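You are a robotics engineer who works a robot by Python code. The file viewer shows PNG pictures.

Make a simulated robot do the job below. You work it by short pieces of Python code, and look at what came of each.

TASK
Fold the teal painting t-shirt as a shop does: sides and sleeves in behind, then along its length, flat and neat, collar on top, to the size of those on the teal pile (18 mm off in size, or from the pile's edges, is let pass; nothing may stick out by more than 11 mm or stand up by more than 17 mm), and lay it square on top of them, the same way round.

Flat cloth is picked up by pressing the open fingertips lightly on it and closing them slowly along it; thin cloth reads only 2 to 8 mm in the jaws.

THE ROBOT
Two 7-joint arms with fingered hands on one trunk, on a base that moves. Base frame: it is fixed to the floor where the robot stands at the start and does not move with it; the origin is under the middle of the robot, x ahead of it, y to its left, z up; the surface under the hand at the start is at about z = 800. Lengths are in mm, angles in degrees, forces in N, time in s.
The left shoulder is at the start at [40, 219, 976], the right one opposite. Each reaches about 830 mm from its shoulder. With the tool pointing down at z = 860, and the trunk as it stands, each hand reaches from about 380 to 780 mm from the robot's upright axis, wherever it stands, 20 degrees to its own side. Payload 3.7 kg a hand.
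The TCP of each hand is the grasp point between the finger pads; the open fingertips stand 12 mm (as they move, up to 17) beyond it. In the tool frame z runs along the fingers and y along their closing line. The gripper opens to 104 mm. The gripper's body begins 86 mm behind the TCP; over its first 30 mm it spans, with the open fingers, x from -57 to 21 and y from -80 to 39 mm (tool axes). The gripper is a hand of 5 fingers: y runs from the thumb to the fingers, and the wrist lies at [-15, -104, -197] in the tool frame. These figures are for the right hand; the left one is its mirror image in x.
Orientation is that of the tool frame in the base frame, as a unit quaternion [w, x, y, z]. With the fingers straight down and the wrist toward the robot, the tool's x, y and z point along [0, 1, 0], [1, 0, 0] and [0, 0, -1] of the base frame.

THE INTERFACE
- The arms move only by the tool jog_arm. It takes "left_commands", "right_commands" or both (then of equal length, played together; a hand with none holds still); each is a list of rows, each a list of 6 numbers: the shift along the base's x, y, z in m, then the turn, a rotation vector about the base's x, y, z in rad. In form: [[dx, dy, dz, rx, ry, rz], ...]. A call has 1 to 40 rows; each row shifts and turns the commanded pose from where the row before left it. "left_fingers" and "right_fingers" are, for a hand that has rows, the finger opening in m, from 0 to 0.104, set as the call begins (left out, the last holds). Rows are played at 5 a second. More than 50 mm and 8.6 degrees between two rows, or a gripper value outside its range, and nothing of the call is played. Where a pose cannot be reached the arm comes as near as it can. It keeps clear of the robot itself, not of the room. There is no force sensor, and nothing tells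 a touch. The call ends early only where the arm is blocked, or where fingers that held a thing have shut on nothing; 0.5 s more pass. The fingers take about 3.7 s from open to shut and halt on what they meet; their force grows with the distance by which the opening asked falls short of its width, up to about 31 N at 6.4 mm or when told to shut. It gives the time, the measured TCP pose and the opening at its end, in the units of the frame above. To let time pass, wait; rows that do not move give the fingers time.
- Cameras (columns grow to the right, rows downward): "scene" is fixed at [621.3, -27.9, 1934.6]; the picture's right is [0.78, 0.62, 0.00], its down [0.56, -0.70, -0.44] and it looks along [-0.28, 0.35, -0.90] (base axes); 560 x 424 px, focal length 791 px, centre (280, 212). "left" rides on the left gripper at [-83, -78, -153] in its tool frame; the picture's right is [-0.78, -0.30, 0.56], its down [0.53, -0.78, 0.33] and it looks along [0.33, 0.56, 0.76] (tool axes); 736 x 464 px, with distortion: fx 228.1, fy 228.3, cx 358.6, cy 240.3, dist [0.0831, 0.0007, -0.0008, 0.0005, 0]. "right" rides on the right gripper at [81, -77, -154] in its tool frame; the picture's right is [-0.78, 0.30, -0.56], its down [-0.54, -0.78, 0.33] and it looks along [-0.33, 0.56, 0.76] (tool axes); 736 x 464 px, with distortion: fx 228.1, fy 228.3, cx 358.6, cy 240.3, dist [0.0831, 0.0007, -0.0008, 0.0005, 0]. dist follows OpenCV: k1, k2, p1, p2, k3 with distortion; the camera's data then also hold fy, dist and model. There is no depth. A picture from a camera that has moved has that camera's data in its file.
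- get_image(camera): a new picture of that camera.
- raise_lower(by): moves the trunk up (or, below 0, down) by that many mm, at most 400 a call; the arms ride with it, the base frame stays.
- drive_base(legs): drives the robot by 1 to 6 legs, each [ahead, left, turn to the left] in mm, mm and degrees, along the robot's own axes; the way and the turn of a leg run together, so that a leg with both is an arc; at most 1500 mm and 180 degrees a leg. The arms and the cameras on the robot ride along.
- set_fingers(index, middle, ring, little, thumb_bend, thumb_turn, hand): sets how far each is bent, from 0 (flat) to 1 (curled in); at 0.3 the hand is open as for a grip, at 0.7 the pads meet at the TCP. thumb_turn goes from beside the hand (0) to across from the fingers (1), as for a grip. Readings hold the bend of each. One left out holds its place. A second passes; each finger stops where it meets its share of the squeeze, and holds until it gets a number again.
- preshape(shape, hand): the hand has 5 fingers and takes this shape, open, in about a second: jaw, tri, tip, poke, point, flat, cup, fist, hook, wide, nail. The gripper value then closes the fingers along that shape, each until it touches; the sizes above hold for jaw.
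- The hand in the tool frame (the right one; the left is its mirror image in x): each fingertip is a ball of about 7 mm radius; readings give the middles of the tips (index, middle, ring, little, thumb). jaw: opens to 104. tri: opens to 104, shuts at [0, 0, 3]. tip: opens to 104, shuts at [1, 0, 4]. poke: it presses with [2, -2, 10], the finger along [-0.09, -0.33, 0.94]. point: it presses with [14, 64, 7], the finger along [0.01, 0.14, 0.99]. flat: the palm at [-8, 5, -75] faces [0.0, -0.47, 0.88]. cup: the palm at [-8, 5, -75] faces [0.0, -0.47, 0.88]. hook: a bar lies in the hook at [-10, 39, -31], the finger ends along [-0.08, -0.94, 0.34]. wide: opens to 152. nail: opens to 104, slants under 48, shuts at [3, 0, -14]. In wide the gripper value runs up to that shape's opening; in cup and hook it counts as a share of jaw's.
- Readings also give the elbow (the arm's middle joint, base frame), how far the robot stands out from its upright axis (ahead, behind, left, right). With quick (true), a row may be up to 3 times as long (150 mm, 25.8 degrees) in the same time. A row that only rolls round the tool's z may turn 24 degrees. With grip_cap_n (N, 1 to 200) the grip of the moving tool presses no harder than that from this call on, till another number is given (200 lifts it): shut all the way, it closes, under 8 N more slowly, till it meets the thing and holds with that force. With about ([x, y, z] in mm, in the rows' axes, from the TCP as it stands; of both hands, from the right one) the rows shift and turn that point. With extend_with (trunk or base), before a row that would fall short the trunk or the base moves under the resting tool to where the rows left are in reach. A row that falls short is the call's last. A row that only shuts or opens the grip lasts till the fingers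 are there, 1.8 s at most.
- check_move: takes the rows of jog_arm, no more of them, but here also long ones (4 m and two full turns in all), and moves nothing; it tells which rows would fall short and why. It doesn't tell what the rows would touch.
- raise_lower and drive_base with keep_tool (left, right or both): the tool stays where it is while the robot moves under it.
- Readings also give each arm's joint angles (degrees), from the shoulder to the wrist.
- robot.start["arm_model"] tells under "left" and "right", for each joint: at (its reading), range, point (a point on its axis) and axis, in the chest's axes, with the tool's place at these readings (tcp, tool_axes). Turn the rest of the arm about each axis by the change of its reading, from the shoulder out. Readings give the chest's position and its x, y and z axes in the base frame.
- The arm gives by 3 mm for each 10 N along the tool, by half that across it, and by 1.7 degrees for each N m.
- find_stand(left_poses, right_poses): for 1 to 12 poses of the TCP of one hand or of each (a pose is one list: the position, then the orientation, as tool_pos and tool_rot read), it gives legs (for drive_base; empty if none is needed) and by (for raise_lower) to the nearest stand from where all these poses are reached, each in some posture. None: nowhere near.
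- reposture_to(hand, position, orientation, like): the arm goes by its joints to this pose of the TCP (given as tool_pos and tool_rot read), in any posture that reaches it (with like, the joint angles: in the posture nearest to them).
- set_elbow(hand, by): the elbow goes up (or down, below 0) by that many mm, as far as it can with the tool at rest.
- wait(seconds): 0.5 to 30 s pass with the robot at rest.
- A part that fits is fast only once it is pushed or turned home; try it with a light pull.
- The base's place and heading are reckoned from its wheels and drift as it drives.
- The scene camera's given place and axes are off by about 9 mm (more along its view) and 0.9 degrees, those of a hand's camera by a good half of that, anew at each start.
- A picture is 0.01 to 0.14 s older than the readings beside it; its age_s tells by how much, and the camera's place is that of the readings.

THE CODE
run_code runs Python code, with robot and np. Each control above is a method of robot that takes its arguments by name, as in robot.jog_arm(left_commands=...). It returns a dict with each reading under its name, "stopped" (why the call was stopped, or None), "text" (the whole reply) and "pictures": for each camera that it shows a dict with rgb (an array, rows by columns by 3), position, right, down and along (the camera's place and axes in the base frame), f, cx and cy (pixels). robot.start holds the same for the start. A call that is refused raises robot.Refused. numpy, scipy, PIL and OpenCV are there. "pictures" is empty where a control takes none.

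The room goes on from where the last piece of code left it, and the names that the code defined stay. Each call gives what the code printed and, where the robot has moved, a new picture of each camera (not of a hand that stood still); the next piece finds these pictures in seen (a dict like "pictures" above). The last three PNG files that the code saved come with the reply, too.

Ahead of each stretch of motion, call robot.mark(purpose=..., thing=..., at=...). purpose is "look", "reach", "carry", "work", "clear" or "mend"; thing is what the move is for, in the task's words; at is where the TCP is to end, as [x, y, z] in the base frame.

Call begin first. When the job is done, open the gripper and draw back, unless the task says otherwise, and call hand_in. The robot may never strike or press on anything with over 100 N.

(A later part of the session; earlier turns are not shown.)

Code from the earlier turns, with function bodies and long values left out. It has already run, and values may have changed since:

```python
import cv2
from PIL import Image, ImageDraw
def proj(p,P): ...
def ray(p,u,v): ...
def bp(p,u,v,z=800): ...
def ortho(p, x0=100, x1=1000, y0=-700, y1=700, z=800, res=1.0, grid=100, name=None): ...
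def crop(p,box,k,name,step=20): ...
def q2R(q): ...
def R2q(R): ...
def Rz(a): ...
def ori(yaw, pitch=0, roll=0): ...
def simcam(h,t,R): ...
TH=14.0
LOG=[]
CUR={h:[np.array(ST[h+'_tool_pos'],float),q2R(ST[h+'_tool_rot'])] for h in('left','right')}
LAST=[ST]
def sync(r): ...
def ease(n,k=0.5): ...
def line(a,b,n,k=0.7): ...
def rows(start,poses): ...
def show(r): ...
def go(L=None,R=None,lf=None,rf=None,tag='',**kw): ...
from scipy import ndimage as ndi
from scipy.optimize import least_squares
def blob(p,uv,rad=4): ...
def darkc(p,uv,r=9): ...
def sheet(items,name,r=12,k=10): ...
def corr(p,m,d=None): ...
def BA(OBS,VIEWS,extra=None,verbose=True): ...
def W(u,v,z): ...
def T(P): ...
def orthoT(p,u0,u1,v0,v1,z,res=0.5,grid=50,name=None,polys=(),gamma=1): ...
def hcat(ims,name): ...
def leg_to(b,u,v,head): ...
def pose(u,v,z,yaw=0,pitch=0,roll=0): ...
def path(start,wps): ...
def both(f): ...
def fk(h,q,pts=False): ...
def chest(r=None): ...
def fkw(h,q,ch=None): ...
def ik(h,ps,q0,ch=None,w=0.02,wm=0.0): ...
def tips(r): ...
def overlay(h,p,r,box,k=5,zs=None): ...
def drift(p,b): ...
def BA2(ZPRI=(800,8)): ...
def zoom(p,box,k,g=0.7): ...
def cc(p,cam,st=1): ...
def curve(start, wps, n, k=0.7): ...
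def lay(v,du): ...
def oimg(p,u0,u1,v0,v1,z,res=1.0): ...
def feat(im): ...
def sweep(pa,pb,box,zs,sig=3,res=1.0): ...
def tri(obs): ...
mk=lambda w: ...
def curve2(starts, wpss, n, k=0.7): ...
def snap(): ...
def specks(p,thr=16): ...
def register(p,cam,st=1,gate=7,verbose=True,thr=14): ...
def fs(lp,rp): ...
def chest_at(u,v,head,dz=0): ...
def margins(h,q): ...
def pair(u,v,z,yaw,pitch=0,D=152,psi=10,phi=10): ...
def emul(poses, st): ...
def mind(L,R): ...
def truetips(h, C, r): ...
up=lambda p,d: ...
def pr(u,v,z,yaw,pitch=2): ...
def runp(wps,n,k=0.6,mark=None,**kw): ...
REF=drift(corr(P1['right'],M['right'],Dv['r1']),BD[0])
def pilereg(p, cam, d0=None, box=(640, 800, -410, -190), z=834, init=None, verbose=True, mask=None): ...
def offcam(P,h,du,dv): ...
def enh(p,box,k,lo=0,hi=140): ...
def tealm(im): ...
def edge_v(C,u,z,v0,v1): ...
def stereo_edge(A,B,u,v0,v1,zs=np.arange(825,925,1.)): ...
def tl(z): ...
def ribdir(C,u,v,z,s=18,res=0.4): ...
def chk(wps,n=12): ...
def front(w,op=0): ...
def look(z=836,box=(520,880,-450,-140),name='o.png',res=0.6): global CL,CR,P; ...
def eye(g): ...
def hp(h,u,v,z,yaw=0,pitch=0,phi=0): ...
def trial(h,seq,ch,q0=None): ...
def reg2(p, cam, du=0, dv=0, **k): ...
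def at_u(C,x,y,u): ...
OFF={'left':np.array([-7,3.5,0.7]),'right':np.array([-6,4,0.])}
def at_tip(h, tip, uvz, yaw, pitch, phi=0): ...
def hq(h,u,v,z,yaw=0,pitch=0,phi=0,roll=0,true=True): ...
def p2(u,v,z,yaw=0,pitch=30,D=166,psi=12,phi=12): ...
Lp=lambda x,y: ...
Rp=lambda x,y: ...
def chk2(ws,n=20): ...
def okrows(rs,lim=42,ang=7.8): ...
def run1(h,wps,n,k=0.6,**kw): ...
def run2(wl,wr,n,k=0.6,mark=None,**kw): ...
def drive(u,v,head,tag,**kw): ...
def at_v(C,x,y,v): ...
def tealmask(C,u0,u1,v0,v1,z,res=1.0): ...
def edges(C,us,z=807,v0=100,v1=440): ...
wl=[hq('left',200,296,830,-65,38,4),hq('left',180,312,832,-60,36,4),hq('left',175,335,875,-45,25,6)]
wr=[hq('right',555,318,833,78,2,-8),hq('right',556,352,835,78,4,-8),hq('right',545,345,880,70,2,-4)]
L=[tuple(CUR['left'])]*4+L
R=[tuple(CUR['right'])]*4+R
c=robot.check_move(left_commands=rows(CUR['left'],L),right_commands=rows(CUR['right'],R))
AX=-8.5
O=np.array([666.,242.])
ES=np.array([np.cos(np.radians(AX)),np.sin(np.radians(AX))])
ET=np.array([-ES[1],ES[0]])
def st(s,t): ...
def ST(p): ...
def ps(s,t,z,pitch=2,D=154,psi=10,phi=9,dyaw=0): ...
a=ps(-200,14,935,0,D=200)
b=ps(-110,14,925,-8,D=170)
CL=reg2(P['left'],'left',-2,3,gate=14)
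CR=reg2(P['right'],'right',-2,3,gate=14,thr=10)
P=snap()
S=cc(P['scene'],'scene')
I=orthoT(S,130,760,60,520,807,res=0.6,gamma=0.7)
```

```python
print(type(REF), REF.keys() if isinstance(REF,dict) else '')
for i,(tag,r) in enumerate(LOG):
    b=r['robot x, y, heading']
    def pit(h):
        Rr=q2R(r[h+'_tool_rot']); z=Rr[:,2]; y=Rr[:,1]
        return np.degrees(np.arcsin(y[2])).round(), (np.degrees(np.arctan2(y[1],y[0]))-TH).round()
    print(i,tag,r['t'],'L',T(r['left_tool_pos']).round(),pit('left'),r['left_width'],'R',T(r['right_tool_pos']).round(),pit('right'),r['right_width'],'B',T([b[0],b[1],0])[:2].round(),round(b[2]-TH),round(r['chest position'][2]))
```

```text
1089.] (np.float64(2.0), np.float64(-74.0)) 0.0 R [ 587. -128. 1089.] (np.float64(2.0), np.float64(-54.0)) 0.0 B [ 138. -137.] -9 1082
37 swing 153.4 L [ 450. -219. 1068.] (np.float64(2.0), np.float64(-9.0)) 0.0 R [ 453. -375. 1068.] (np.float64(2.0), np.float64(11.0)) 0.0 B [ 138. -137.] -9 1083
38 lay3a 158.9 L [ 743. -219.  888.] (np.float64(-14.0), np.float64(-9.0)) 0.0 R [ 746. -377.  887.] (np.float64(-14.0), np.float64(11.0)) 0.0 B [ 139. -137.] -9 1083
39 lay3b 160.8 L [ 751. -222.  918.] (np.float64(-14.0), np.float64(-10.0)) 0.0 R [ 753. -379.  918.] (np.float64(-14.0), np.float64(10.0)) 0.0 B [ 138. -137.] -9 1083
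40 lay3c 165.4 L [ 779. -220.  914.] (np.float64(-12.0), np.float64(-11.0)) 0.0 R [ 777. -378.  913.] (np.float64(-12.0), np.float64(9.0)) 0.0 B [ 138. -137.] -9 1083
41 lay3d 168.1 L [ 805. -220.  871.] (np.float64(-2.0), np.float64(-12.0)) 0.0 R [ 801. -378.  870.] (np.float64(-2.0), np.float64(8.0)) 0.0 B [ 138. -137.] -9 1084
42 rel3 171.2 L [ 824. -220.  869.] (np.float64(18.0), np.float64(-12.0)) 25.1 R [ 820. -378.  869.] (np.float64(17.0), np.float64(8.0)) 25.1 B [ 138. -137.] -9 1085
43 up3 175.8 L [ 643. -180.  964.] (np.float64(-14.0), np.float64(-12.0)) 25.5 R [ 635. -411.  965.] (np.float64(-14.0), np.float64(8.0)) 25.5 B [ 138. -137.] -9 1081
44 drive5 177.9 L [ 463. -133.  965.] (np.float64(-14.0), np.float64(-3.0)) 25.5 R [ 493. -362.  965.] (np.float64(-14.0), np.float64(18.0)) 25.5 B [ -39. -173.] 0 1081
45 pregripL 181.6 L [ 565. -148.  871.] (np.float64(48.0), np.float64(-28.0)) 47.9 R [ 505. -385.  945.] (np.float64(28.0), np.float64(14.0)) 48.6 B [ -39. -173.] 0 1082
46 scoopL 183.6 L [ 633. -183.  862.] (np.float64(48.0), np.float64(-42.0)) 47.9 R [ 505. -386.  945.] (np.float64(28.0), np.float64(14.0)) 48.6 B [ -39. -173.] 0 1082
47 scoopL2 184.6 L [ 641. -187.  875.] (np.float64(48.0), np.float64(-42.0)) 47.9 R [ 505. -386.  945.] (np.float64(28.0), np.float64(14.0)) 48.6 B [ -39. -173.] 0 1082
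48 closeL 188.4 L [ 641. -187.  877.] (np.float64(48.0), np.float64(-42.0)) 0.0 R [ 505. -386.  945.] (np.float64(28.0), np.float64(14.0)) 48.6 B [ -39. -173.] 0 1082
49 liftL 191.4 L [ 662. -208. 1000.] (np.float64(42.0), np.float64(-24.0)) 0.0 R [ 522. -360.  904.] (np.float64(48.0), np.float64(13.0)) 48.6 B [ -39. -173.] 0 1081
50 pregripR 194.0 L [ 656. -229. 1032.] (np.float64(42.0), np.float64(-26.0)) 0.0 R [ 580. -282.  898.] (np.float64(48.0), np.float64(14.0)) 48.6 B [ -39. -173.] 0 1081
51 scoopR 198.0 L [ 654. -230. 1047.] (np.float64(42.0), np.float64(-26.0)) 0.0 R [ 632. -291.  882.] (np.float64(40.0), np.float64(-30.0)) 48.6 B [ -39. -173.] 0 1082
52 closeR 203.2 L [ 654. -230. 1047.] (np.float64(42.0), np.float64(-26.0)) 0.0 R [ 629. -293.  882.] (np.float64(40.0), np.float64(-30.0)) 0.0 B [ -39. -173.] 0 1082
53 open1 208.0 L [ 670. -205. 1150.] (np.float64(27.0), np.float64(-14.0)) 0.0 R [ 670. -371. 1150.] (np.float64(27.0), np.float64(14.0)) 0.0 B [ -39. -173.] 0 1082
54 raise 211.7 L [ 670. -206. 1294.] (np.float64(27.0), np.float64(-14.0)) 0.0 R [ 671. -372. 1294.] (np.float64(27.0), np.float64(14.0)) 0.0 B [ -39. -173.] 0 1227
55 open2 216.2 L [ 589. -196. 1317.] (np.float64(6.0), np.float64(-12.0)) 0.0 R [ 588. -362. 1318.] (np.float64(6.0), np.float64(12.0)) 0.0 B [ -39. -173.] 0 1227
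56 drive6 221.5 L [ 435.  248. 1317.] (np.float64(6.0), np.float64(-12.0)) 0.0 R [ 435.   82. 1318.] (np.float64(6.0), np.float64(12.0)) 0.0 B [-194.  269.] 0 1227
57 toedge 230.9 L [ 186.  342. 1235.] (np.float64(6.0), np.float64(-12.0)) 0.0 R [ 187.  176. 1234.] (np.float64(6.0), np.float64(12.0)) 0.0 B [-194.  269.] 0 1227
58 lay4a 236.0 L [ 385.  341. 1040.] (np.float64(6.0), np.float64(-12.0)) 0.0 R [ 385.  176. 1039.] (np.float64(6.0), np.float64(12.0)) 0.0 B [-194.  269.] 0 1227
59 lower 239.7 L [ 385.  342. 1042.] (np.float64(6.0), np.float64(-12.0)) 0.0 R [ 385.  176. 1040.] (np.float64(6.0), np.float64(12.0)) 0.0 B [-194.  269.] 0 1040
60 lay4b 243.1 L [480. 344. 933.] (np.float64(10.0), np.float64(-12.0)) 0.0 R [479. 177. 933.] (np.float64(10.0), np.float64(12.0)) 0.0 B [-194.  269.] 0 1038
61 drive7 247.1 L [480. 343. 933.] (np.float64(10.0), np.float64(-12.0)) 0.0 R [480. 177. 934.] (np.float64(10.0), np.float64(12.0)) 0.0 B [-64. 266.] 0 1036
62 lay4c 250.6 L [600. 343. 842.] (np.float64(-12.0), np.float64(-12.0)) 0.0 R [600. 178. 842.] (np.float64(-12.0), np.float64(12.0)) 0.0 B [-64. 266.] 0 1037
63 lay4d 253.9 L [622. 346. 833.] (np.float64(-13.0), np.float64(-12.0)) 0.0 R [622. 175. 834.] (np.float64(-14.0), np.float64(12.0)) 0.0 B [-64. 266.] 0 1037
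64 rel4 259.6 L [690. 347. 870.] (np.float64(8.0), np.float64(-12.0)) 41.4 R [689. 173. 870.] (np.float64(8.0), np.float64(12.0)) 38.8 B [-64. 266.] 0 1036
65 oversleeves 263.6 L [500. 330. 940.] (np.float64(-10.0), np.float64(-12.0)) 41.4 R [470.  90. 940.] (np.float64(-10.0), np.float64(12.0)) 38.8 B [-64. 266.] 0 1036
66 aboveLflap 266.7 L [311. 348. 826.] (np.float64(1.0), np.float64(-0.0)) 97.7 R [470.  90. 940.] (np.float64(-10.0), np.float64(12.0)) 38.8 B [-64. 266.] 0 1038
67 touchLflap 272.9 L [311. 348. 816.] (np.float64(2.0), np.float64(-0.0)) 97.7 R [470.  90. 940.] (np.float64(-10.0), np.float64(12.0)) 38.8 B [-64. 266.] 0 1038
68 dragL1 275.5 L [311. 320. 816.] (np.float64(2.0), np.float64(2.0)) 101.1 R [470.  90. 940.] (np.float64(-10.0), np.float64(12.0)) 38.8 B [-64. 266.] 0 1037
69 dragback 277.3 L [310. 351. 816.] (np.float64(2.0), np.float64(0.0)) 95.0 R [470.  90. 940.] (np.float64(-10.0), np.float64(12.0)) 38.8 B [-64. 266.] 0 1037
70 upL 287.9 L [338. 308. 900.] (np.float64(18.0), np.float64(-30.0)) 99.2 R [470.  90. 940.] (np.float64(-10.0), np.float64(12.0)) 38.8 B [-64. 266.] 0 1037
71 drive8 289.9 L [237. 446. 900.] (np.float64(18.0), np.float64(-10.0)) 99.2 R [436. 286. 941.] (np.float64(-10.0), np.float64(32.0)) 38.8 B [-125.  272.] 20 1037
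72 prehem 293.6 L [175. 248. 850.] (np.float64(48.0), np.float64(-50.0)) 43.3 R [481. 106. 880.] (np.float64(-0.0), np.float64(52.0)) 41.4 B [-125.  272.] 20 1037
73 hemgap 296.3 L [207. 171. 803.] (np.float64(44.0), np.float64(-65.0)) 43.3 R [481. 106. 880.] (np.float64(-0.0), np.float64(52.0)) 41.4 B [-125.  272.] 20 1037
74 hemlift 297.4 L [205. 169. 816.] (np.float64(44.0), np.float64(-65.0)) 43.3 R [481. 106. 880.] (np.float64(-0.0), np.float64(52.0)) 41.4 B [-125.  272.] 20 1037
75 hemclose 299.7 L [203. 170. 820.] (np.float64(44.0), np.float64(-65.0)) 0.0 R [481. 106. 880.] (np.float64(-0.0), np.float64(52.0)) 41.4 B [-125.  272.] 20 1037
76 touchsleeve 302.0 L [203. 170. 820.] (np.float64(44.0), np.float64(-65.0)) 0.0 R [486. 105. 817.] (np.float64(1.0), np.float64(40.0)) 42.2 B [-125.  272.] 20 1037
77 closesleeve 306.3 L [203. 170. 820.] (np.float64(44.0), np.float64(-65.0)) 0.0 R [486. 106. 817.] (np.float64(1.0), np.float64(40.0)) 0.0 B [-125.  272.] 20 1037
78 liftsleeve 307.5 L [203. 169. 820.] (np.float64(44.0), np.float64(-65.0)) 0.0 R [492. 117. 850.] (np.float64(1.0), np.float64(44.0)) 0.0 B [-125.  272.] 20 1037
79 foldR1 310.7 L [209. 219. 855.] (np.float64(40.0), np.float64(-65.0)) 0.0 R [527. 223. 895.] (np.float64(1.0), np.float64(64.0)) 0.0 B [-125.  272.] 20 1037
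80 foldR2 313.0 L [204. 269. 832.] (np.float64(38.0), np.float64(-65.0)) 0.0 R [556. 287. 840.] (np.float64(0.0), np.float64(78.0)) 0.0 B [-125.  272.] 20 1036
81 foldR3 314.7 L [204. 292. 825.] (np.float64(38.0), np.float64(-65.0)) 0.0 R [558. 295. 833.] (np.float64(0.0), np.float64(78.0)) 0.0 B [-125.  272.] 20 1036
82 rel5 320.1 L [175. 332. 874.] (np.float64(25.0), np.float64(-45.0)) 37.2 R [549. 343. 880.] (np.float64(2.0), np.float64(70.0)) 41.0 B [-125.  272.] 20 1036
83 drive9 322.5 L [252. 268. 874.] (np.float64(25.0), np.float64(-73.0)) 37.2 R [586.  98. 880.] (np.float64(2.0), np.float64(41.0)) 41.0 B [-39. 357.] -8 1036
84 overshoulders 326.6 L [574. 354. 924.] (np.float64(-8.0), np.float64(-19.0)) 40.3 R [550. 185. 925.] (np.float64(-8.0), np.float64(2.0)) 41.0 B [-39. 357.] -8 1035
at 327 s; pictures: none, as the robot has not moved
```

```python
for i,(tag,r) in enumerate(LOG[:37]):
    b=r['robot x, y, heading']
    def pit(h):
        Rr=q2R(r[h+'_tool_rot']); y=Rr[:,1]
        return int(np.degrees(np.arcsin(y[2])).round()), int((np.degrees(np.arctan2(y[1],y[0]))-TH).round())
    print(i,tag,r['t'],'L',T(r['left_tool_pos']).round(),pit('left'),r['left_width'],'R',T(r['right_tool_pos']).round(),pit('right'),r['right_width'],'B',T([b[0],b[1],0])[:2].round(),round(b[2]-TH),round(r['chest position'][2]))
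print(type(REF))
try:
    print(REF.keys())
except Exception as e: print(e, len(REF))
```

```text
0 pre 3.5 L [ 627.   74. 1001.] (0, -14) 103.7 R [ 561. -357.  990.] (0, -14) 103.7 B [-4.  1.] -14 975
1 drive 5.6 L [ 594.  430. 1000.] (0, 0) 103.7 R [635.  -4. 991.] (0, 0) 103.7 B [  4. 202.] 0 975
2 repost 11.2 L [632. 415. 949.] (0, 0) 103.7 R [635.  -5. 990.] (0, 0) 103.7 B [  4. 202.] 0 975
3 above1 13.6 L [640. 414. 836.] (0, 0) 49.8 R [640.  -7. 836.] (0, 0) 49.8 B [  4. 202.] 0 975
4 touch1 15.0 L [643. 416. 816.] (1, 0) 49.8 R [643.  -6. 816.] (1, 0) 49.8 B [  4. 202.] 0 975
5 touch2 15.6 L [643. 415. 815.] (1, 0) 49.8 R [643.  -6. 816.] (1, 0) 50.2 B [  4. 202.] 0 975
6 close1 18.3 L [643. 415. 815.] (1, 0) 0.0 R [642.  -6. 815.] (1, 0) 0.8 B [  4. 202.] 0 975
7 lift1 22.0 L [483. 417. 990.] (0, 0) 0.0 R [487.  -7. 990.] (0, 0) 0.0 B [  4. 202.] 0 975
8 lay1 27.6 L [678. 416. 836.] (-12, 0) 0.0 R [681.  -6. 836.] (-12, 0) 0.0 B [  4. 202.] 0 975
9 rel1 30.3 L [719. 417. 838.] (-3, 0) 40.3 R [721.  -6. 840.] (-3, 0) 40.7 B [  4. 202.] 0 975
10 above2 33.5 L [501. 406. 834.] (1, 0) 43.3 R [503. -12. 835.] (1, 0) 43.7 B [  4. 202.] 0 977
11 touch3 34.8 L [505. 407. 814.] (1, 0) 43.7 R [508. -12. 816.] (1, 0) 44.1 B [  4. 202.] 0 977
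12 close2 37.2 L [505. 406. 815.] (1, 0) 0.0 R [507. -13. 816.] (1, 0) 0.0 B [  4. 202.] 0 976
13 lift2a 39.7 L [551. 408. 876.] (1, 0) 0.0 R [553. -13. 877.] (1, 0) 0.0 B [  4. 202.] 0 975
14 lift2b 43.0 L [701. 407. 993.] (6, 0) 0.0 R [702. -13. 993.] (6, 0) 0.0 B [  4. 202.] 0 974
15 lift2c 46.3 L [ 621.  407. 1106.] (4, 0) 0.0 R [ 616.  -13. 1106.] (4, 0) 0.0 B [  4. 202.] 0 976
16 lay2a 50.4 L [ 743.  408. 1017.] (12, 0) 0.0 R [ 744.  -13. 1017.] (12, 0) 0.0 B [  4. 202.] 0 975
17 lay2b 61.0 L [566. 408. 849.] (33, 0) 0.0 R [592. -13. 850.] (33, 0) 0.0 B [  4. 202.] 0 975
18 lift2d 69.0 L [ 728.  408. 1015.] (16, 0) 0.0 R [ 758.  -12. 1015.] (16, 0) 0.0 B [  4. 202.] 0 975
19 lay2c 72.3 L [622. 407. 928.] (26, 0) 0.0 R [656. -12. 928.] (26, 0) 0.0 B [  4. 202.] 0 974
20 drive2 74.0 L [567. 407. 928.] (26, 0) 0.0 R [601. -12. 928.] (26, 0) 0.0 B [-51. 203.] 0 974
21 lay2d 79.1 L [523. 407. 838.] (42, 0) 0.0 R [559. -13. 838.] (42, 0) 0.0 B [-51. 203.] 0 973
22 lay2e 96.3 L [540. 407. 844.] (42, 0) 0.0 R [576. -13. 842.] (42, 0) 0.0 B [-51. 203.] 0 973
23 roll1 100.1 L [585. 407. 930.] (32, 0) 0.0 R [645. -11. 930.] (32, 0) 0.0 B [-51. 203.] 0 974
24 roll2 102.0 L [551. 407. 931.] (33, 0) 0.0 R [613. -11. 931.] (33, 0) 0.0 B [-51. 203.] 0 974
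25 lay2f 106.1 L [454. 407. 836.] (42, 0) 0.0 R [514. -11. 835.] (42, 0) 0.0 B [-51. 203.] 0 975
26 rel2 110.0 L [445. 406. 916.] (12, 0) 35.7 R [495.  -5. 915.] (12, 0) 35.3 B [-51. 203.] 0 974
27 drive3 114.2 L [ 581.  284. 1025.] (12, -23) 35.7 R [ 465. -113. 1024.] (12, -23) 35.3 B [ 42. 292.] -23 1082
28 above3 119.4 L [647. 224. 849.] (0, -92) 50.5 R [492. 202. 849.] (0, -72) 50.9 B [ 42. 292.] -23 1080
29 press1 123.4 L [647. 224. 850.] (0, -92) 50.5 R [495.  20. 819.] (0, -72) 50.9 B [ 42. 292.] -23 1081
30 press1b 125.6 L [647. 224. 850.] (0, -92) 50.5 R [504.  36. 852.] (0, -72) 51.3 B [ 42. 292.] -23 1081
31 press1c 130.3 L [647. 224. 850.] (0, -92) 50.5 R [492. 203. 842.] (0, -72) 52.4 B [ 42. 292.] -23 1082
32 touch4 132.1 L [646. 224. 819.] (2, -92) 51.7 R [492. 203. 818.] (2, -72) 52.4 B [ 42. 292.] -23 1084
33 close3 135.0 L [646. 225. 819.] (2, -92) 0.0 R [492. 202. 818.] (2, -72) 8.0 B [ 42. 292.] -23 1084
34 close3b 137.8 L [647. 225. 825.] (2, -92) 0.0 R [492. 202. 825.] (2, -72) 0.0 B [ 42. 292.] -23 1084
35 lift3 141.4 L [ 636.  229. 1090.] (2, -88) 0.0 R [ 483.  197. 1089.] (2, -68) 0.0 B [ 42. 292.] -23 1082
36 drive4 146.2 L [ 728.  -60. 1089.] (2, -74) 0.0 R [ 587. -128. 1089.] (2, -54) 0.0 B [ 138. -137.] -9 1082
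<class 'dict'>
dict_keys(['position', 'right', 'down', 'along', 'f', 'cx', 'cy', 'fy', 'dist', 'model', 'age_s', 'rgb'])
at 327 s; pictures: none, as the robot has not moved
```

```python
Image.fromarray(REF['rgb']).resize((1104,696),Image.BICUBIC).save('a.png')
orthoT(REF,480,870,-480,-130,833,res=0.5,gamma=0.7).save('b.png')
print(T(REF['position']))
```

```text
[ 505.25993876 -265.50777093 1134.39828396]
at 327 s; pictures: a.png, b.png
```

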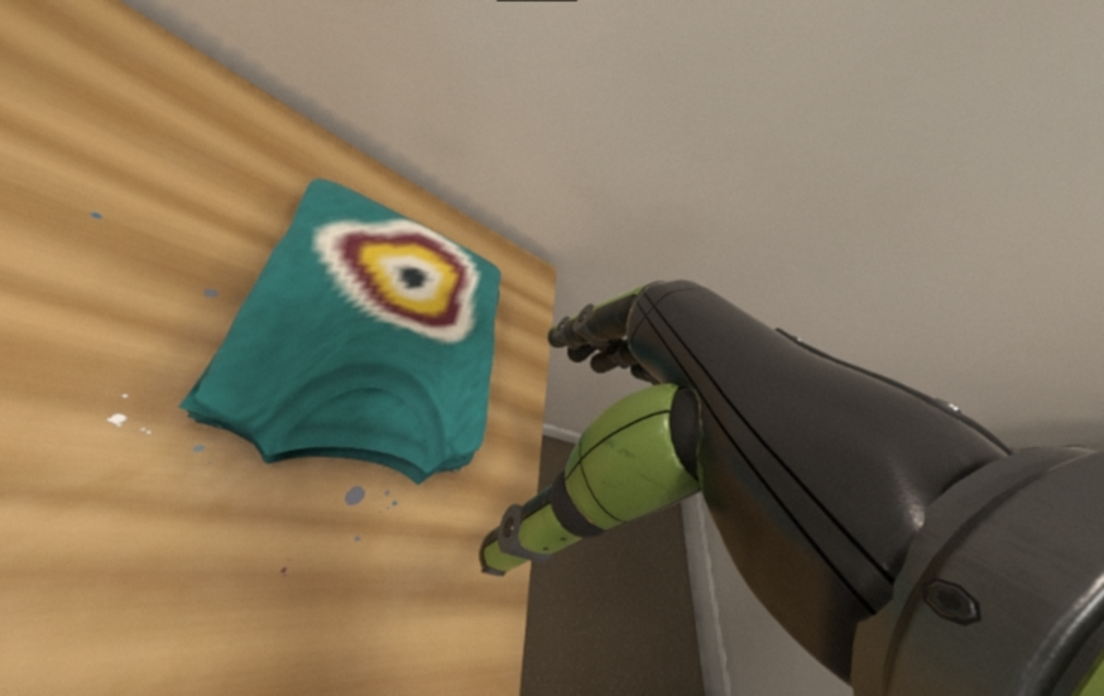

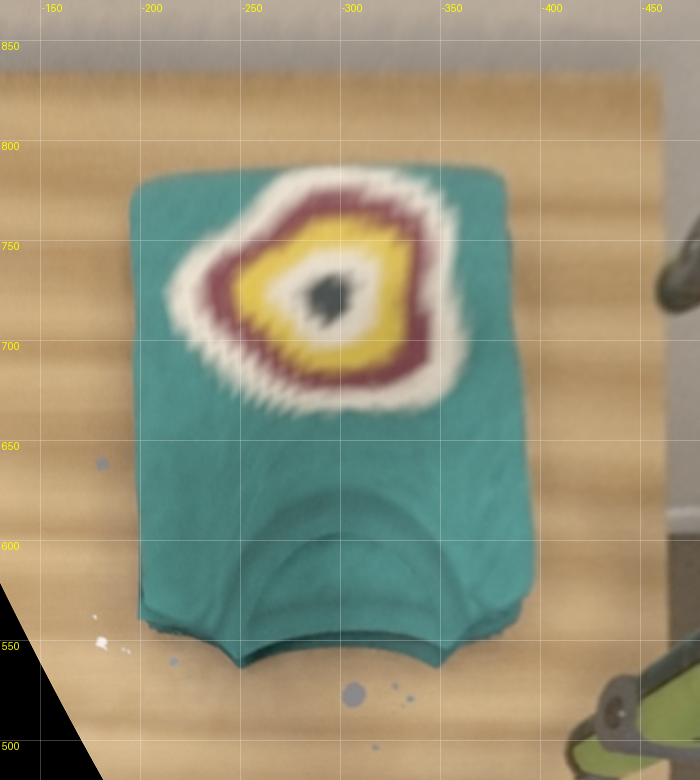

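```python
print(T(bp(REF,463,373,40)) if True else '')
for B in [(120,-150,-9),(100,-200,-8),(138,-137,-9)]:
    ch=chest_at(*B,dz=60); print(B)
    for i,h in enumerate(('left','right')):
        seq=[pair(764,-299,870,0,-10,D=156,psi=8,phi=9)[i],pair(764,-299,838,0,-10,D=156,psi=8,phi=9)[i],pair(735,-299,838,0,-10,D=156,psi=8,phi=9)[i]]
        trial(h,seq,ch)
```

```text
[  517.29747926 -1845.20919298    40.        ]
(120, -150, -9)
left  err 0.0 q [ 110.    9. -124.   58.  110.  -51.   50.] min margin 23.0 elbow [ 497.   42. 1132.] wrist [ 702. -161. 1076.]
left  err 0.0 q [ 107.    8. -125.   58.  108.  -47.   52.] min margin 22.0 elbow [ 501.   40. 1118.] wrist [ 702. -161. 1044.]
left  err 0.0 q [ 111.   10. -128.   69.  105.  -45.   61.] min margin 19.0 elbow [ 496.   53. 1139.] wrist [ 673. -161. 1044.]
right  err 0.0 q [ 101.   17. -110.   44.  115.  -58.   10.] min margin 37.0 elbow [ 415. -497. 1088.] wrist [ 702. -437. 1076.]
right  err 0.0 q [  98.   18. -111.   45.  114.  -55.   10.] min margin 36.0 elbow [ 416. -499. 1073.] wrist [ 702. -437. 1044.]
right  err 0.0 q [ 102.   24. -113.   59.  111.  -52.   18.] min margin 34.0 elbow [ 398. -530. 1088.] wrist [ 673. -437. 1044.]
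(100, -200, -8)
left  err 0.0 q [ 108.   13. -123.   55.  111.  -51.   43.] min margin 24.0 elbow [ 476.   20. 1125.] wrist [ 702. -161. 1076.]
left  err 0.0 q [ 106.   12. -124.   56.  110.  -48.   44.] min margin 23.0 elbow [ 480.   20. 1110.] wrist [ 702. -161. 1044.]
left  err 0.0 q [ 110.   15. -127.   67.  106.  -45.   53.] min margin 20.0 elbow [ 474.   36. 1131.] wrist [ 673. -161. 1044.]
right  err 0.0 q [ 100.    9. -109.   36.  115.  -59.   11.] min margin 32.0 elbow [ 415. -500. 1082.] wrist [ 702. -437. 1076.]
right  err 0.0 q [  97.   10. -110.   37.  114.  -56.   11.] min margin 33.0 elbow [ 417. -503. 1066.] wrist [ 702. -437. 1044.]
right  err 0.0 q [ 101.   17. -113.   54.  111.  -52.   21.] min margin 34.0 elbow [ 401. -541. 1085.] wrist [ 673. -437. 1044.]
(138, -137, -9)
left  err 0.0 q [ 112.    8. -125.   62.  109.  -50.   56.] min margin 22.0 elbow [ 512.   53. 1142.] wrist [ 702. -161. 1076.]
left  err 0.0 q [ 109.    8. -127.   63.  107.  -46.   57.] min margin 20.0 elbow [ 516.   50. 1128.] wrist [ 702. -161. 1044.]
left  err 0.0 q [ 113.    9. -129.   73.  104.  -44.   66.] min margin 18.0 elbow [ 510.   60. 1148.] wrist [ 673. -161. 1044.]
right  err 0.0 q [ 103.   23. -111.   53.  114.  -56.   13.] min margin 36.0 elbow [ 418. -510. 1096.] wrist [ 702. -437. 1076.]
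right  err 0.0 q [ 100.   23. -112.   54.  113.  -53.   13.] min margin 35.0 elbow [ 420. -511. 1081.] wrist [ 702. -437. 1044.]
right  err 0.0 q [ 104.   28. -115.   66.  109.  -50.   20.] min margin 32.0 elbow [ 402. -538. 1095.] wrist [ 673. -437. 1044.]
at 327 s; pictures: none, as the robot has not moved
```

```python
robot.mark(purpose='mend',thing='top shirt of the teal pile',at=W(700,-373,925).round().tolist())
r=drive(110,-200,-8,'drive10')
P=snap()
hcat([enh(P['left'],(0,0,736,464),1.2,0,200),enh(P['right'],(0,0,736,464),1.2,0,200)],'a.png')
CL=reg2(P['left'],'left',-5,6); CR=reg2(P['right'],'right',-4,6)
hcat([orthoT(CL,500,870,-450,-150,833,res=0.5,gamma=0.7),orthoT(CR,500,870,-450,-150,833,res=0.5,gamma=0.7)],'b.png')
```

```text
t 334.2 stopped stopped in leg 1: the robot was blocked (the scanner: something stands in the base's way); the commanded pose is now the measured one base [131.9, -144.5, 6.0] chest [135.6, -140.8, 1035.0]
  left [730.5, 6.8, 924.2] [0.01, 0.725, 0.68, -0.113] w 40.3 j [117.9, 22.8, -120.7, 73.2, 111.2, -51.4, 38.5] elb [407.0, 215.0, 1167.0]
  right [749.3, -162.5, 925.0] [-0.113, 0.602, 0.79, -0.001] w 41.0 j [115.9, 23.6, -116.8, 72.9, 107.4, -53.7, 39.6] elb [477.0, -437.1, 1157.0]
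[ 710. -170.  924.] [ 688. -339.  925.]
left 4 d(uvz) [ 4.1  2.1 -0.7] rot [ 0.03 -0.06 -0.05] rms 0.13
right 4 d(uvz) [ 3.2  1.5 -2.1] rot [-0.02 -0.08  0.14] rms 0.22
at 334 s; pictures: scene, right, left, a.png, b.png
```

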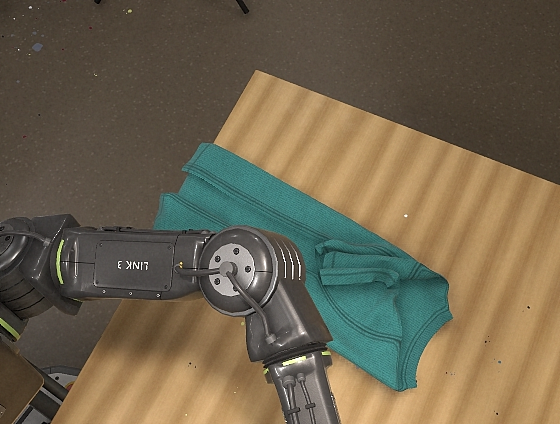

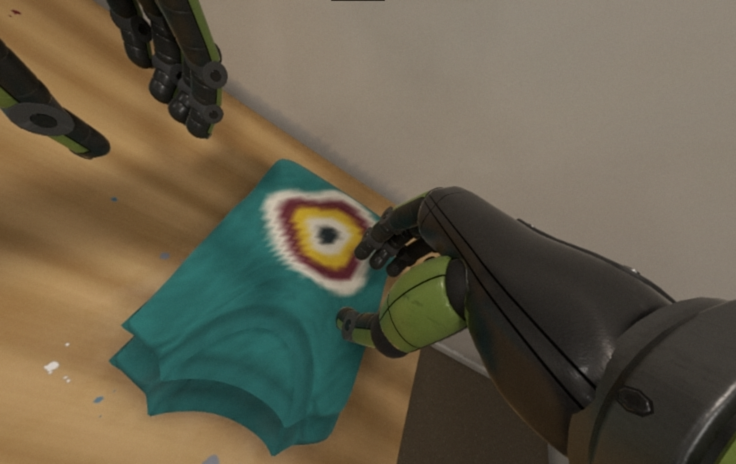

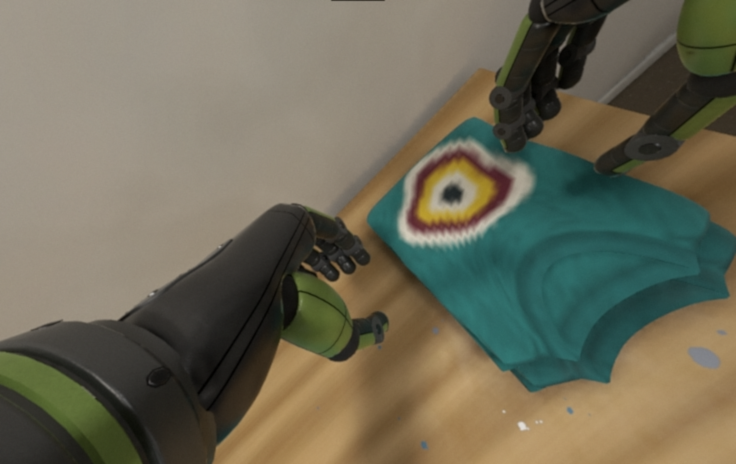

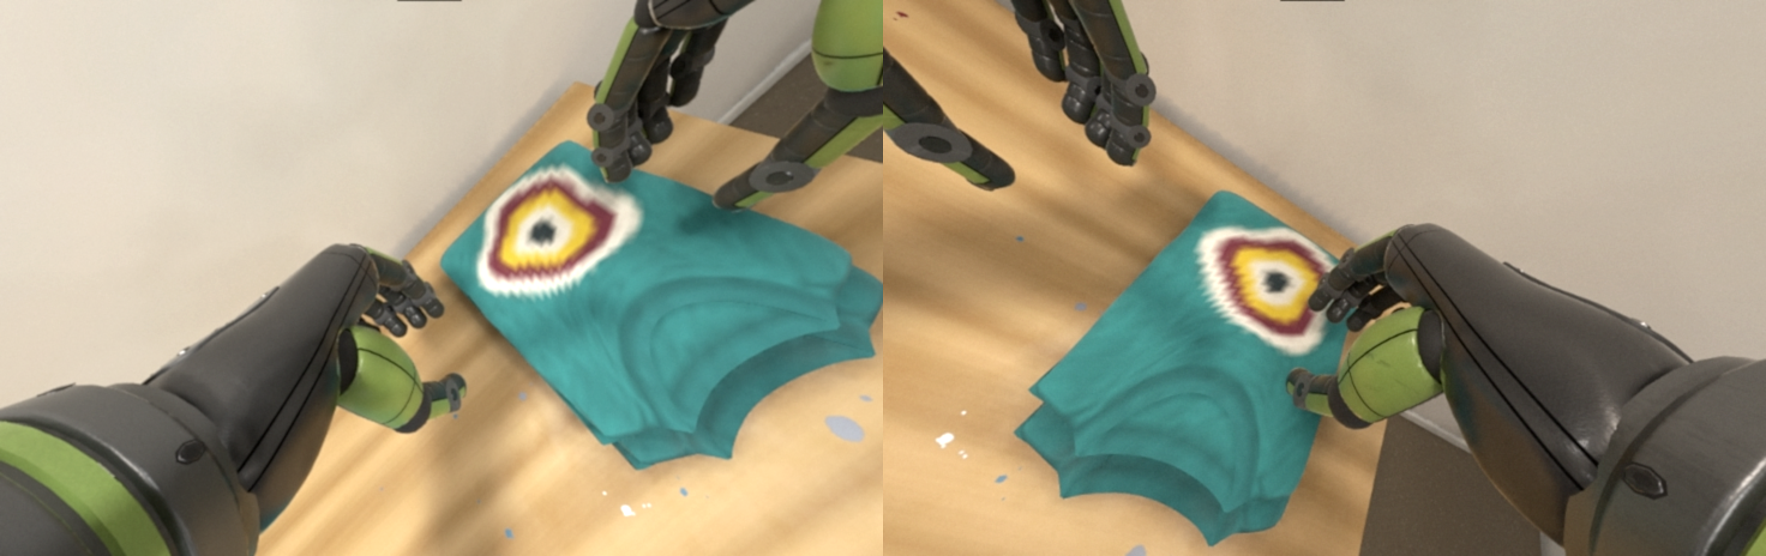

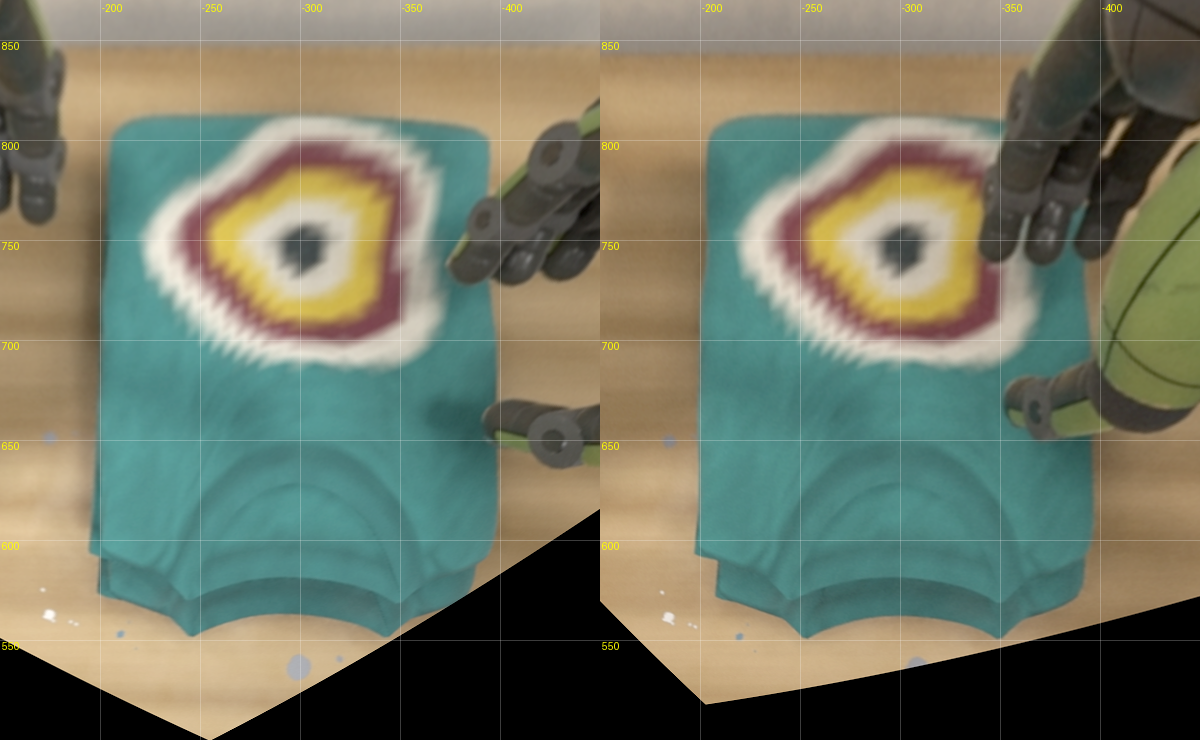

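```python
print(r['text'][:400])
for h,C in (('left',CL),('right',CR)):
    F=truetips(h,C,r); print(h,'true tcp',T(F[0]).round(1),'told',T(r[h+'_tool_pos']).round(1),'off',(T(F[0])-T(r[h+'_tool_pos'])).round(1))
# rigid shift of the print between the original picture and now
def pr(C,z=834):
    im=oimg(C,640,830,-390,-200,z,0.5).astype(np.float32); return cv2.GaussianBlur(im[...,0]-0.5*im[...,1],(0,0),1.5)
A=pr(REF); B=pr(CL)
Wm=np.array([[1,0,14],[0,1,-48]],np.float32)
mask=np.zeros(A.shape,np.uint8); mask[:, :]=1
m0=(oimg(REF,640,830,-390,-200,834,0.5)[...,0]>120); m0[:95]=0; m0[:,:20]=0; m0=ndi.binary_dilation(ndi.binary_fill_holes(m0),iterations=6); m0[:100]=0
ys,xs=np.where(m0)
def res(p):
    c,s=np.cos(p[2]),np.sin(p[2]); x=xs-190;y=ys-218
    b=ndi.map_coordinates(B,[218+s*x+c*y+p[1],190+c*x-s*y+p[0]],order=1); return (b*p[3]+p[4]-A[ys,xs])[::5]
so=least_squares(res,[14,-48,0.05,1,0],loss='soft_l1',f_scale=10); print('du',-so.x[1]/2,'dv',-so.x[0]/2,'rot',-np.degrees(so.x[2]))
for C in (CL,CR):
    for v in(-235,-265,-300,-335,-365):
        im=oimg(C,780,840,v-2,v+2,829,0.5).astype(float).mean(1); w=(im[:,0]-im[:,2]); 
        i=np.argmax(np.abs(np.diff(ndi.gaussian_filter1d(im[:,2]-0.6*im[:,0],1.5)))[20:])+20; print(v,840-(i+0.5)*0.5,end='; ')
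    print()
```

```text
t: 334.2
left_tool_pos: [730.5, 6.8, 924.2]
left_tool_rot: [0.01, 0.725, 0.68, -0.113]
left_width: 40.3
left_shape: jaw
left_bend: [0.55, 0.55, 0.54, 0.55, 0.55, 1.0]
left_fingertips: [[-6.1, 27.3, 4.2], [11.7, 27.4, 3.8], [27.8, 27.8, -0.7], [43.2, 28.6, -12.0], [-0.2, -27.8, 3.3]]
left_joint angles: [117.9, 22.8, -120.7, 73.2, 111.2, -51.4, 38.5]
left_elbow: [407.0, 215.0, 1167.0]
right_tool_pos
left true tcp [ 707.7 -164.9  923.5] told [ 710.4 -170.1  924.2] off [-2.8  5.2 -0.7]
right true tcp [ 684.8 -334.2  923. ] told [ 687.7 -338.9  925. ] off [-2.9  4.8 -2. ]
du 23.41089936692567 dv -7.0741083766403925 rot -3.453562533353464
-235 814.25; -265 815.25; -300 814.75; -335 813.25; -365 811.75; 
-235 814.75; -265 815.75; -300 814.75; -335 813.25; -365 793.25;
at 334 s; pictures: none, as the robot has not moved
```

```python
OFFP={'left':np.array([-3,5,-0.7]),'right':np.array([-3,5,-1.5])}
IDX={'left':np.array([-6,59,3.]),'right':np.array([6,59,3.])}
def pushpose(ul,ur,vc,z,pitch=-10):
    pr_=pair(0,0,0,0,pitch,D=156,psi=8,phi=9); out=[]
    for (p,Rm),h,u,s in zip(pr_,('left','right'),(ul,ur),(1,-1)):
        out.append((W(*(np.array([u,vc+s*65,z])-OFFP[h]))-Rm@IDX[h],Rm))
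    return out
ws=[pushpose(815,812,-290,895),pushpose(828,826,-303,852),pushpose(828,826,-303,828)]
for w in ws: print(T(w[0][0]).round(),T(w[1][0]).round())
# how far the hand reaches toward the wall
Rm=ws[-1][1][1]; print([T(ws[-1][1][0]+Rm@np.array(q)).round() for q in ([0,74,-30],[0,74,-60],[-50,74,-60],[0,39,-120],[0,-60,2])])
r=run2([w[0] for w in ws],[w[1] for w in ws],15,mark=('mend','top shirt of the teal pile'),lf=104,rf=104,tag='behindpile')
```

```text
[ 762. -215.  908.] [ 759. -375.  908.]
[ 775. -228.  865.] [ 773. -388.  865.]
[ 775. -228.  841.] [ 773. -388.  841.]
[array([ 851., -382.,  858.]), array([ 856., -387.,  887.]), array([ 862., -435.,  878.]), array([ 834., -401.,  951.]), array([ 714., -396.,  850.])]
t 337.8 stopped None base [131.9, -144.6, 6.0] chest [136.6, -141.1, 1035.4]
  left [807.4, -34.4, 841.0] [0.01, 0.658, 0.742, -0.126] w 96.9 j [100.4, 5.1, -116.1, 42.0, 107.2, -53.8, 40.3] elb [461.0, 124.1, 1085.1]
  right [844.6, -189.9, 841.4] [-0.123, 0.56, 0.819, -0.021] w 98.4 j [93.7, 6.9, -103.7, 20.9, 114.5, -61.9, -1.4] elb [513.0, -340.9, 1052.0]
   err left [ 0.5 -0.1  0.3]   err right [ 1.1 -0.8 -0.1]
left tcp [ 775.1 -228.7  841. ] bend [0.3, 0.3, 0.3, 0.3, 0.33, 0.97] 
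   tool [[-6.4, 59.5, 3.3], [11.1, 58.4, 4.2], [28.5, 59.1, 0.1], [42.9, 57.4, -19.0], [-0.1, -59.2, 1.2]] 
   lowest z [821.6 817.8 818.5 834.7 843.2]
right tcp [ 773.6 -388.6  841.4] bend [0.3, 0.3, 0.3, 0.33, 0.34, 0.97] 
   tool [[6.1, 58.1, 3.1], [-11.8, 58.9, 4.1], [-27.7, 58.8, 0.0], [-41.4, 53.9, -18.4], [0.1, -60.3, 1.0]] 
   lowest z [822.5 818.2 819.3 835.6 843.8]
at 338 s; pictures: scene, right, left
```

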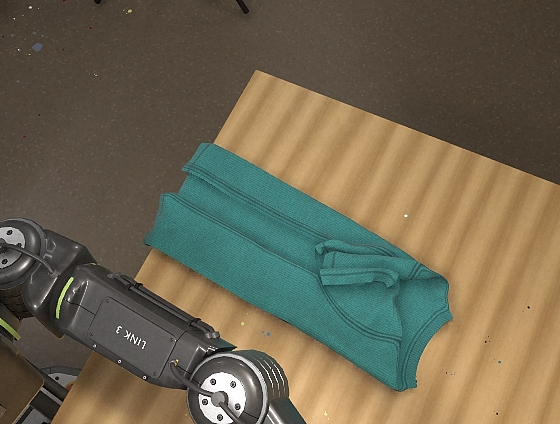

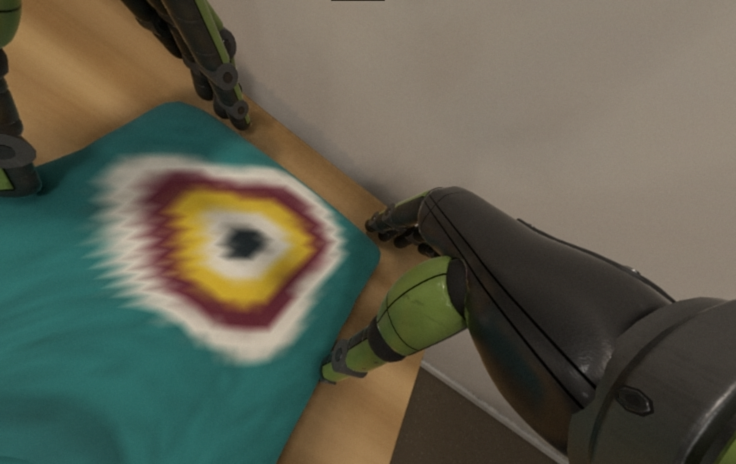

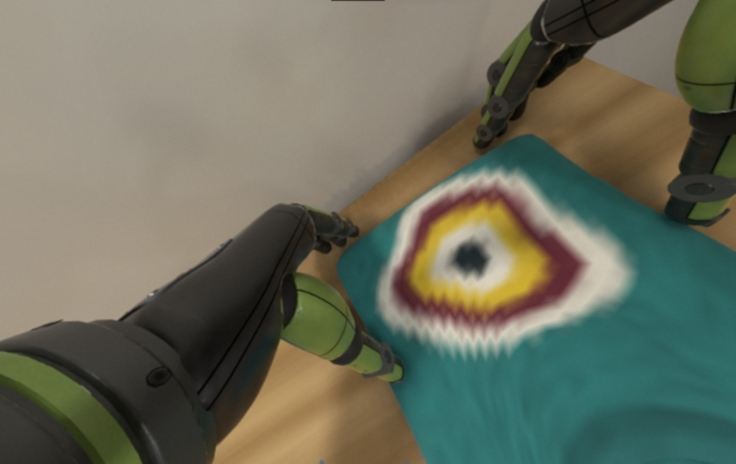

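```python
ws=[pushpose(818,818,-303,828),pushpose(794.5,799.5,-294,828)]
r=run2([w[0] for w in ws],[w[1] for w in ws],8,mark=('mend','top shirt of the teal pile'),tag='pushpile')
P=snap()
for h in('left','right'):
    C=cc(P[h],h); C['position']=np.array(C['position'])+W(-0.9,7.8,-1); globals()['C'+h[0].upper()]=C
hcat([orthoT(CL,600,870,-450,-150,834,res=0.5,gamma=0.7),orthoT(CR,600,870,-450,-150,834,res=0.5,gamma=0.7)],'b.png')
for C in (CL,CR):
    B=pr(C); so=least_squares(res,[0,0,0.0,1,0],loss='soft_l1',f_scale=10); print('du',-so.x[1]/2,'dv',-so.x[0]/2,'rot',-np.degrees(so.x[2]))
```

```text
t 343.5 stopped None base [131.9, -144.6, 6.0] chest [136.3, -141.2, 1035.0]
  left [772.4, -33.7, 841.0] [0.01, 0.658, 0.743, -0.126] w 98.0 j [104.9, 11.9, -118.1, 59.7, 101.4, -51.1, 52.0] elb [449.9, 160.9, 1107.0]
  right [814.5, -186.9, 841.5] [-0.123, 0.561, 0.818, -0.022] w 95.4 j [99.0, 16.8, -110.7, 45.3, 113.2, -55.2, 12.4] elb [508.0, -396.9, 1077.0]
   err left [ 0.1 -0.1  0.3]   err right [-1.1 -0.1  0. ]
left tcp [ 741.3 -219.6  841. ] bend [0.3, 0.3, 0.3, 0.3, 0.33, 0.97] 
   tool [[-7.5, 58.1, 2.5], [11.1, 58.4, 4.2], [28.5, 59.1, 0.1], [42.9, 57.4, -19.0], [-0.7, -60.0, 1.6]] 
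   lowest z [822.8 817.8 818.5 834.7 843. ]
right tcp [ 745.1 -378.4  841.5] bend [0.3, 0.3, 0.3, 0.3, 0.36, 0.98] 
   tool [[6.1, 58.1, 3.1], [-11.8, 58.9, 4.1], [-27.7, 58.8, 0.0], [-42.7, 56.7, -18.6], [1.2, -56.2, 1.1]] 
   lowest z [822.5 818.2 819.4 835.1 843.4]
du -5.02658029235729 dv 2.8878696752401547 rot 0.5014899334691992
du -0.1037029294203004 dv 0.5116448002827972 rot -4.623825883494564
at 346 s; pictures: scene, right, left, b.png
```

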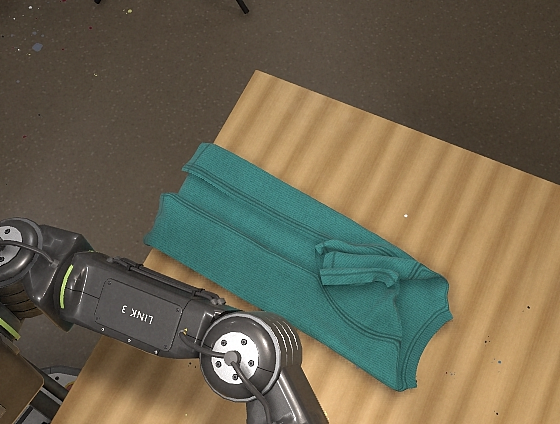

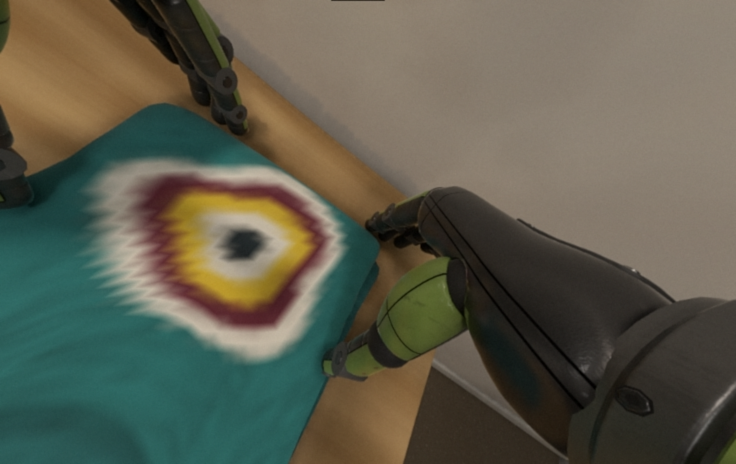

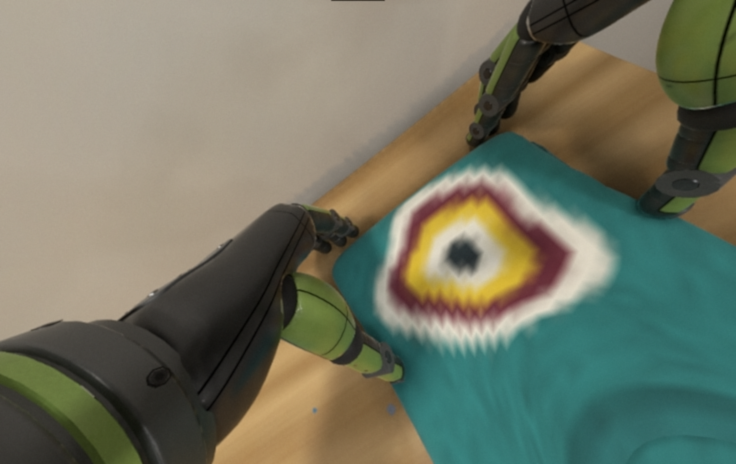

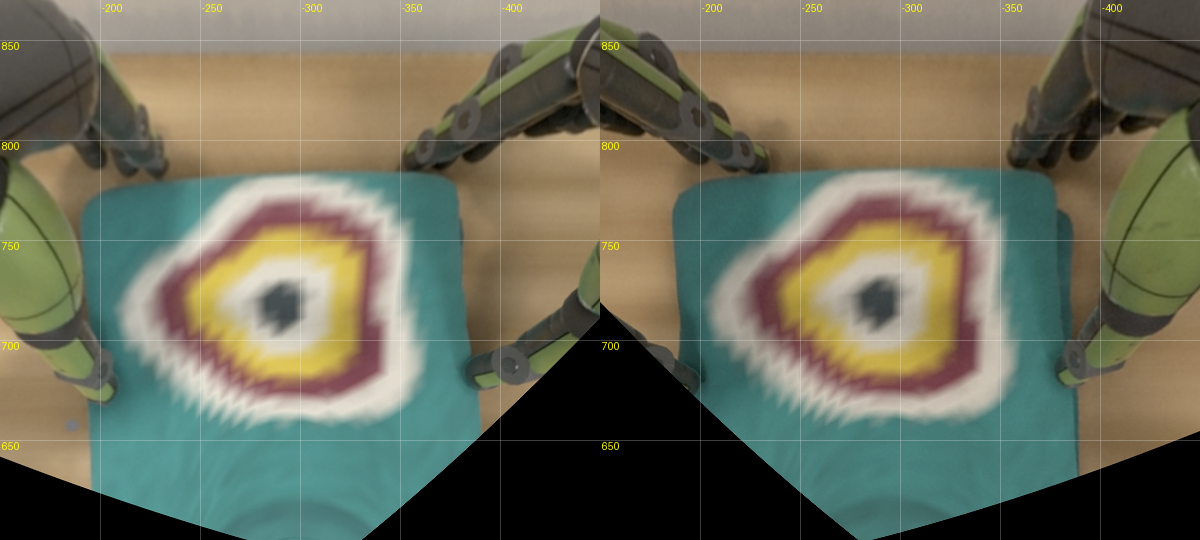

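```python
S=cc(P['scene'],'scene'); S_strip=S
I=orthoT(S,150,720,120,470,807,res=0.55,gamma=0.7); I.save('a.png')
edges(S,[230,260,300,350,400,450,500,550,600,630])
for B in [(-250,320,-4),(-220,320,-4),(-280,320,-4)]:
  for dz in (60,0):
    ch=chest_at(*B,dz=dz); print(B,dz)
    for i,h in enumerate(('left','right')):
        seq=[pair(170,320,880,-4,40,D=160,psi=12,phi=12)[i],pair(195,320,805,-4,46,D=160,psi=12,phi=12)[i],pair(290,310,920,-8,15,D=160,psi=12,phi=12)[i]]
        if h=='left': trial(h,seq,ch)
```

```text
230 left 420 right 216 w 204
260 left 417 right 213 w 204
300 left 412 right 208 w 204
350 left 405 right 202 w 203
400 left 398 right 196 w 202
450 left 391 right 195 w 196
500 left 383 right 188 w 195
550 left 374 right 180 w 194
600 left 363 right 171 w 192
630 left 359 right 166 w 193
(-250, 320, -4) 60
left  err 36.0 q [ 53.  56. -71. 142.  -3. -66.  77.] min margin 2.0 elbow [-18. 774. 923.] wrist [ 25. 486. 956.]
left  err 0.0 q [ 39.  56. -77. 137. -31. -61.  86.] min margin 7.0 elbow [-50. 777. 888.] wrist [  7. 490. 872.]
left  err 0.0 q [ 71.  44. -57. 112.  53. -70.  47.] min margin 32.0 elbow [ 52. 725. 968.] wrist [ 176.  484. 1080.]
(-250, 320, -4) 0
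left  err 46.0 q [ 69.  55. -67. 142.  20. -71.  72.] min margin 2.0 elbow [ 12. 769. 912.] wrist [ 39. 484. 976.]
left  err 7.1 q [ 44.  56. -70. 142. -17. -64.  78.] min margin 2.0 elbow [-37. 777. 843.] wrist [ 13. 489. 868.]
left  err 0.0 q [ 75.  39. -49. 109.  57. -79.  44.] min margin 35.0 elbow [ 68. 707. 923.] wrist [ 176.  484. 1080.]
(-220, 320, -4) 60
left  err 62.8 q [ 16.  36. -33. 142.   1. -64.  42.] min margin 2.0 elbow [-63. 706. 787.] wrist [ 48. 483. 942.]
left  err 0.0 q [ -5.  36. -31. 141. -22. -46.  46.] min margin 3.0 elbow [-157.  712.  773.] wrist [  7. 490. 872.]
left  err 0.0 q [ 48.  25. -24. 119.  39. -94.  31.] min margin 21.0 elbow [ 75. 643. 856.] wrist [ 176.  484. 1080.]
(-220, 320, -4) 0
left  err 73.2 q [ 62.  50. -56. 142.  24. -77.  65.] min margin 2.0 elbow [ 50. 752. 884.] wrist [ 67. 477. 987.]
left  err 32.0 q [ 11.  41. -37. 142. -15. -54.  51.] min margin 2.0 elbow [-89. 728. 735.] wrist [ 33. 487. 851.]
left  err 0.0 q [ 60.  26. -27. 116.  46. -98.  35.] min margin 17.0 elbow [104. 648. 848.] wrist [ 176.  484. 1080.]
(-280, 320, -4) 60
left  err 8.6 q [ 80.  58. -98. 142.  -4. -67.  92.] min margin 2.0 elbow [ -23.  779. 1000.] wrist [ -1. 488. 965.]
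left  err 0.0 q [  67.   55. -104.  132.  -30.  -65.  102.] min margin 12.0 elbow [-26. 770. 954.] wrist [  7. 490. 872.]
left  err 0.0 q [ 90.  46. -81. 105.  60. -55.  52.] min margin 39.0 elbow [  26.  732. 1038.] wrist [ 176.  484. 1080.]
(-280, 320, -4) 0
left  err 18.3 q [ 85.  58. -86. 142.  15. -68.  83.] min margin 2.0 elbow [-21. 779. 961.] wrist [  9. 487. 970.]
left  err 0.0 q [ 69.  57. -93. 138. -17. -65.  92.] min margin 6.0 elbow [-31. 778. 908.] wrist [  7. 490. 872.]
left  err 0.0 q [ 89.  43. -69. 102.  65. -66.  46.] min margin 42.0 elbow [ 35. 720. 978.] wrist [ 176.  484. 1080.]
at 346 s; pictures: a.png
```

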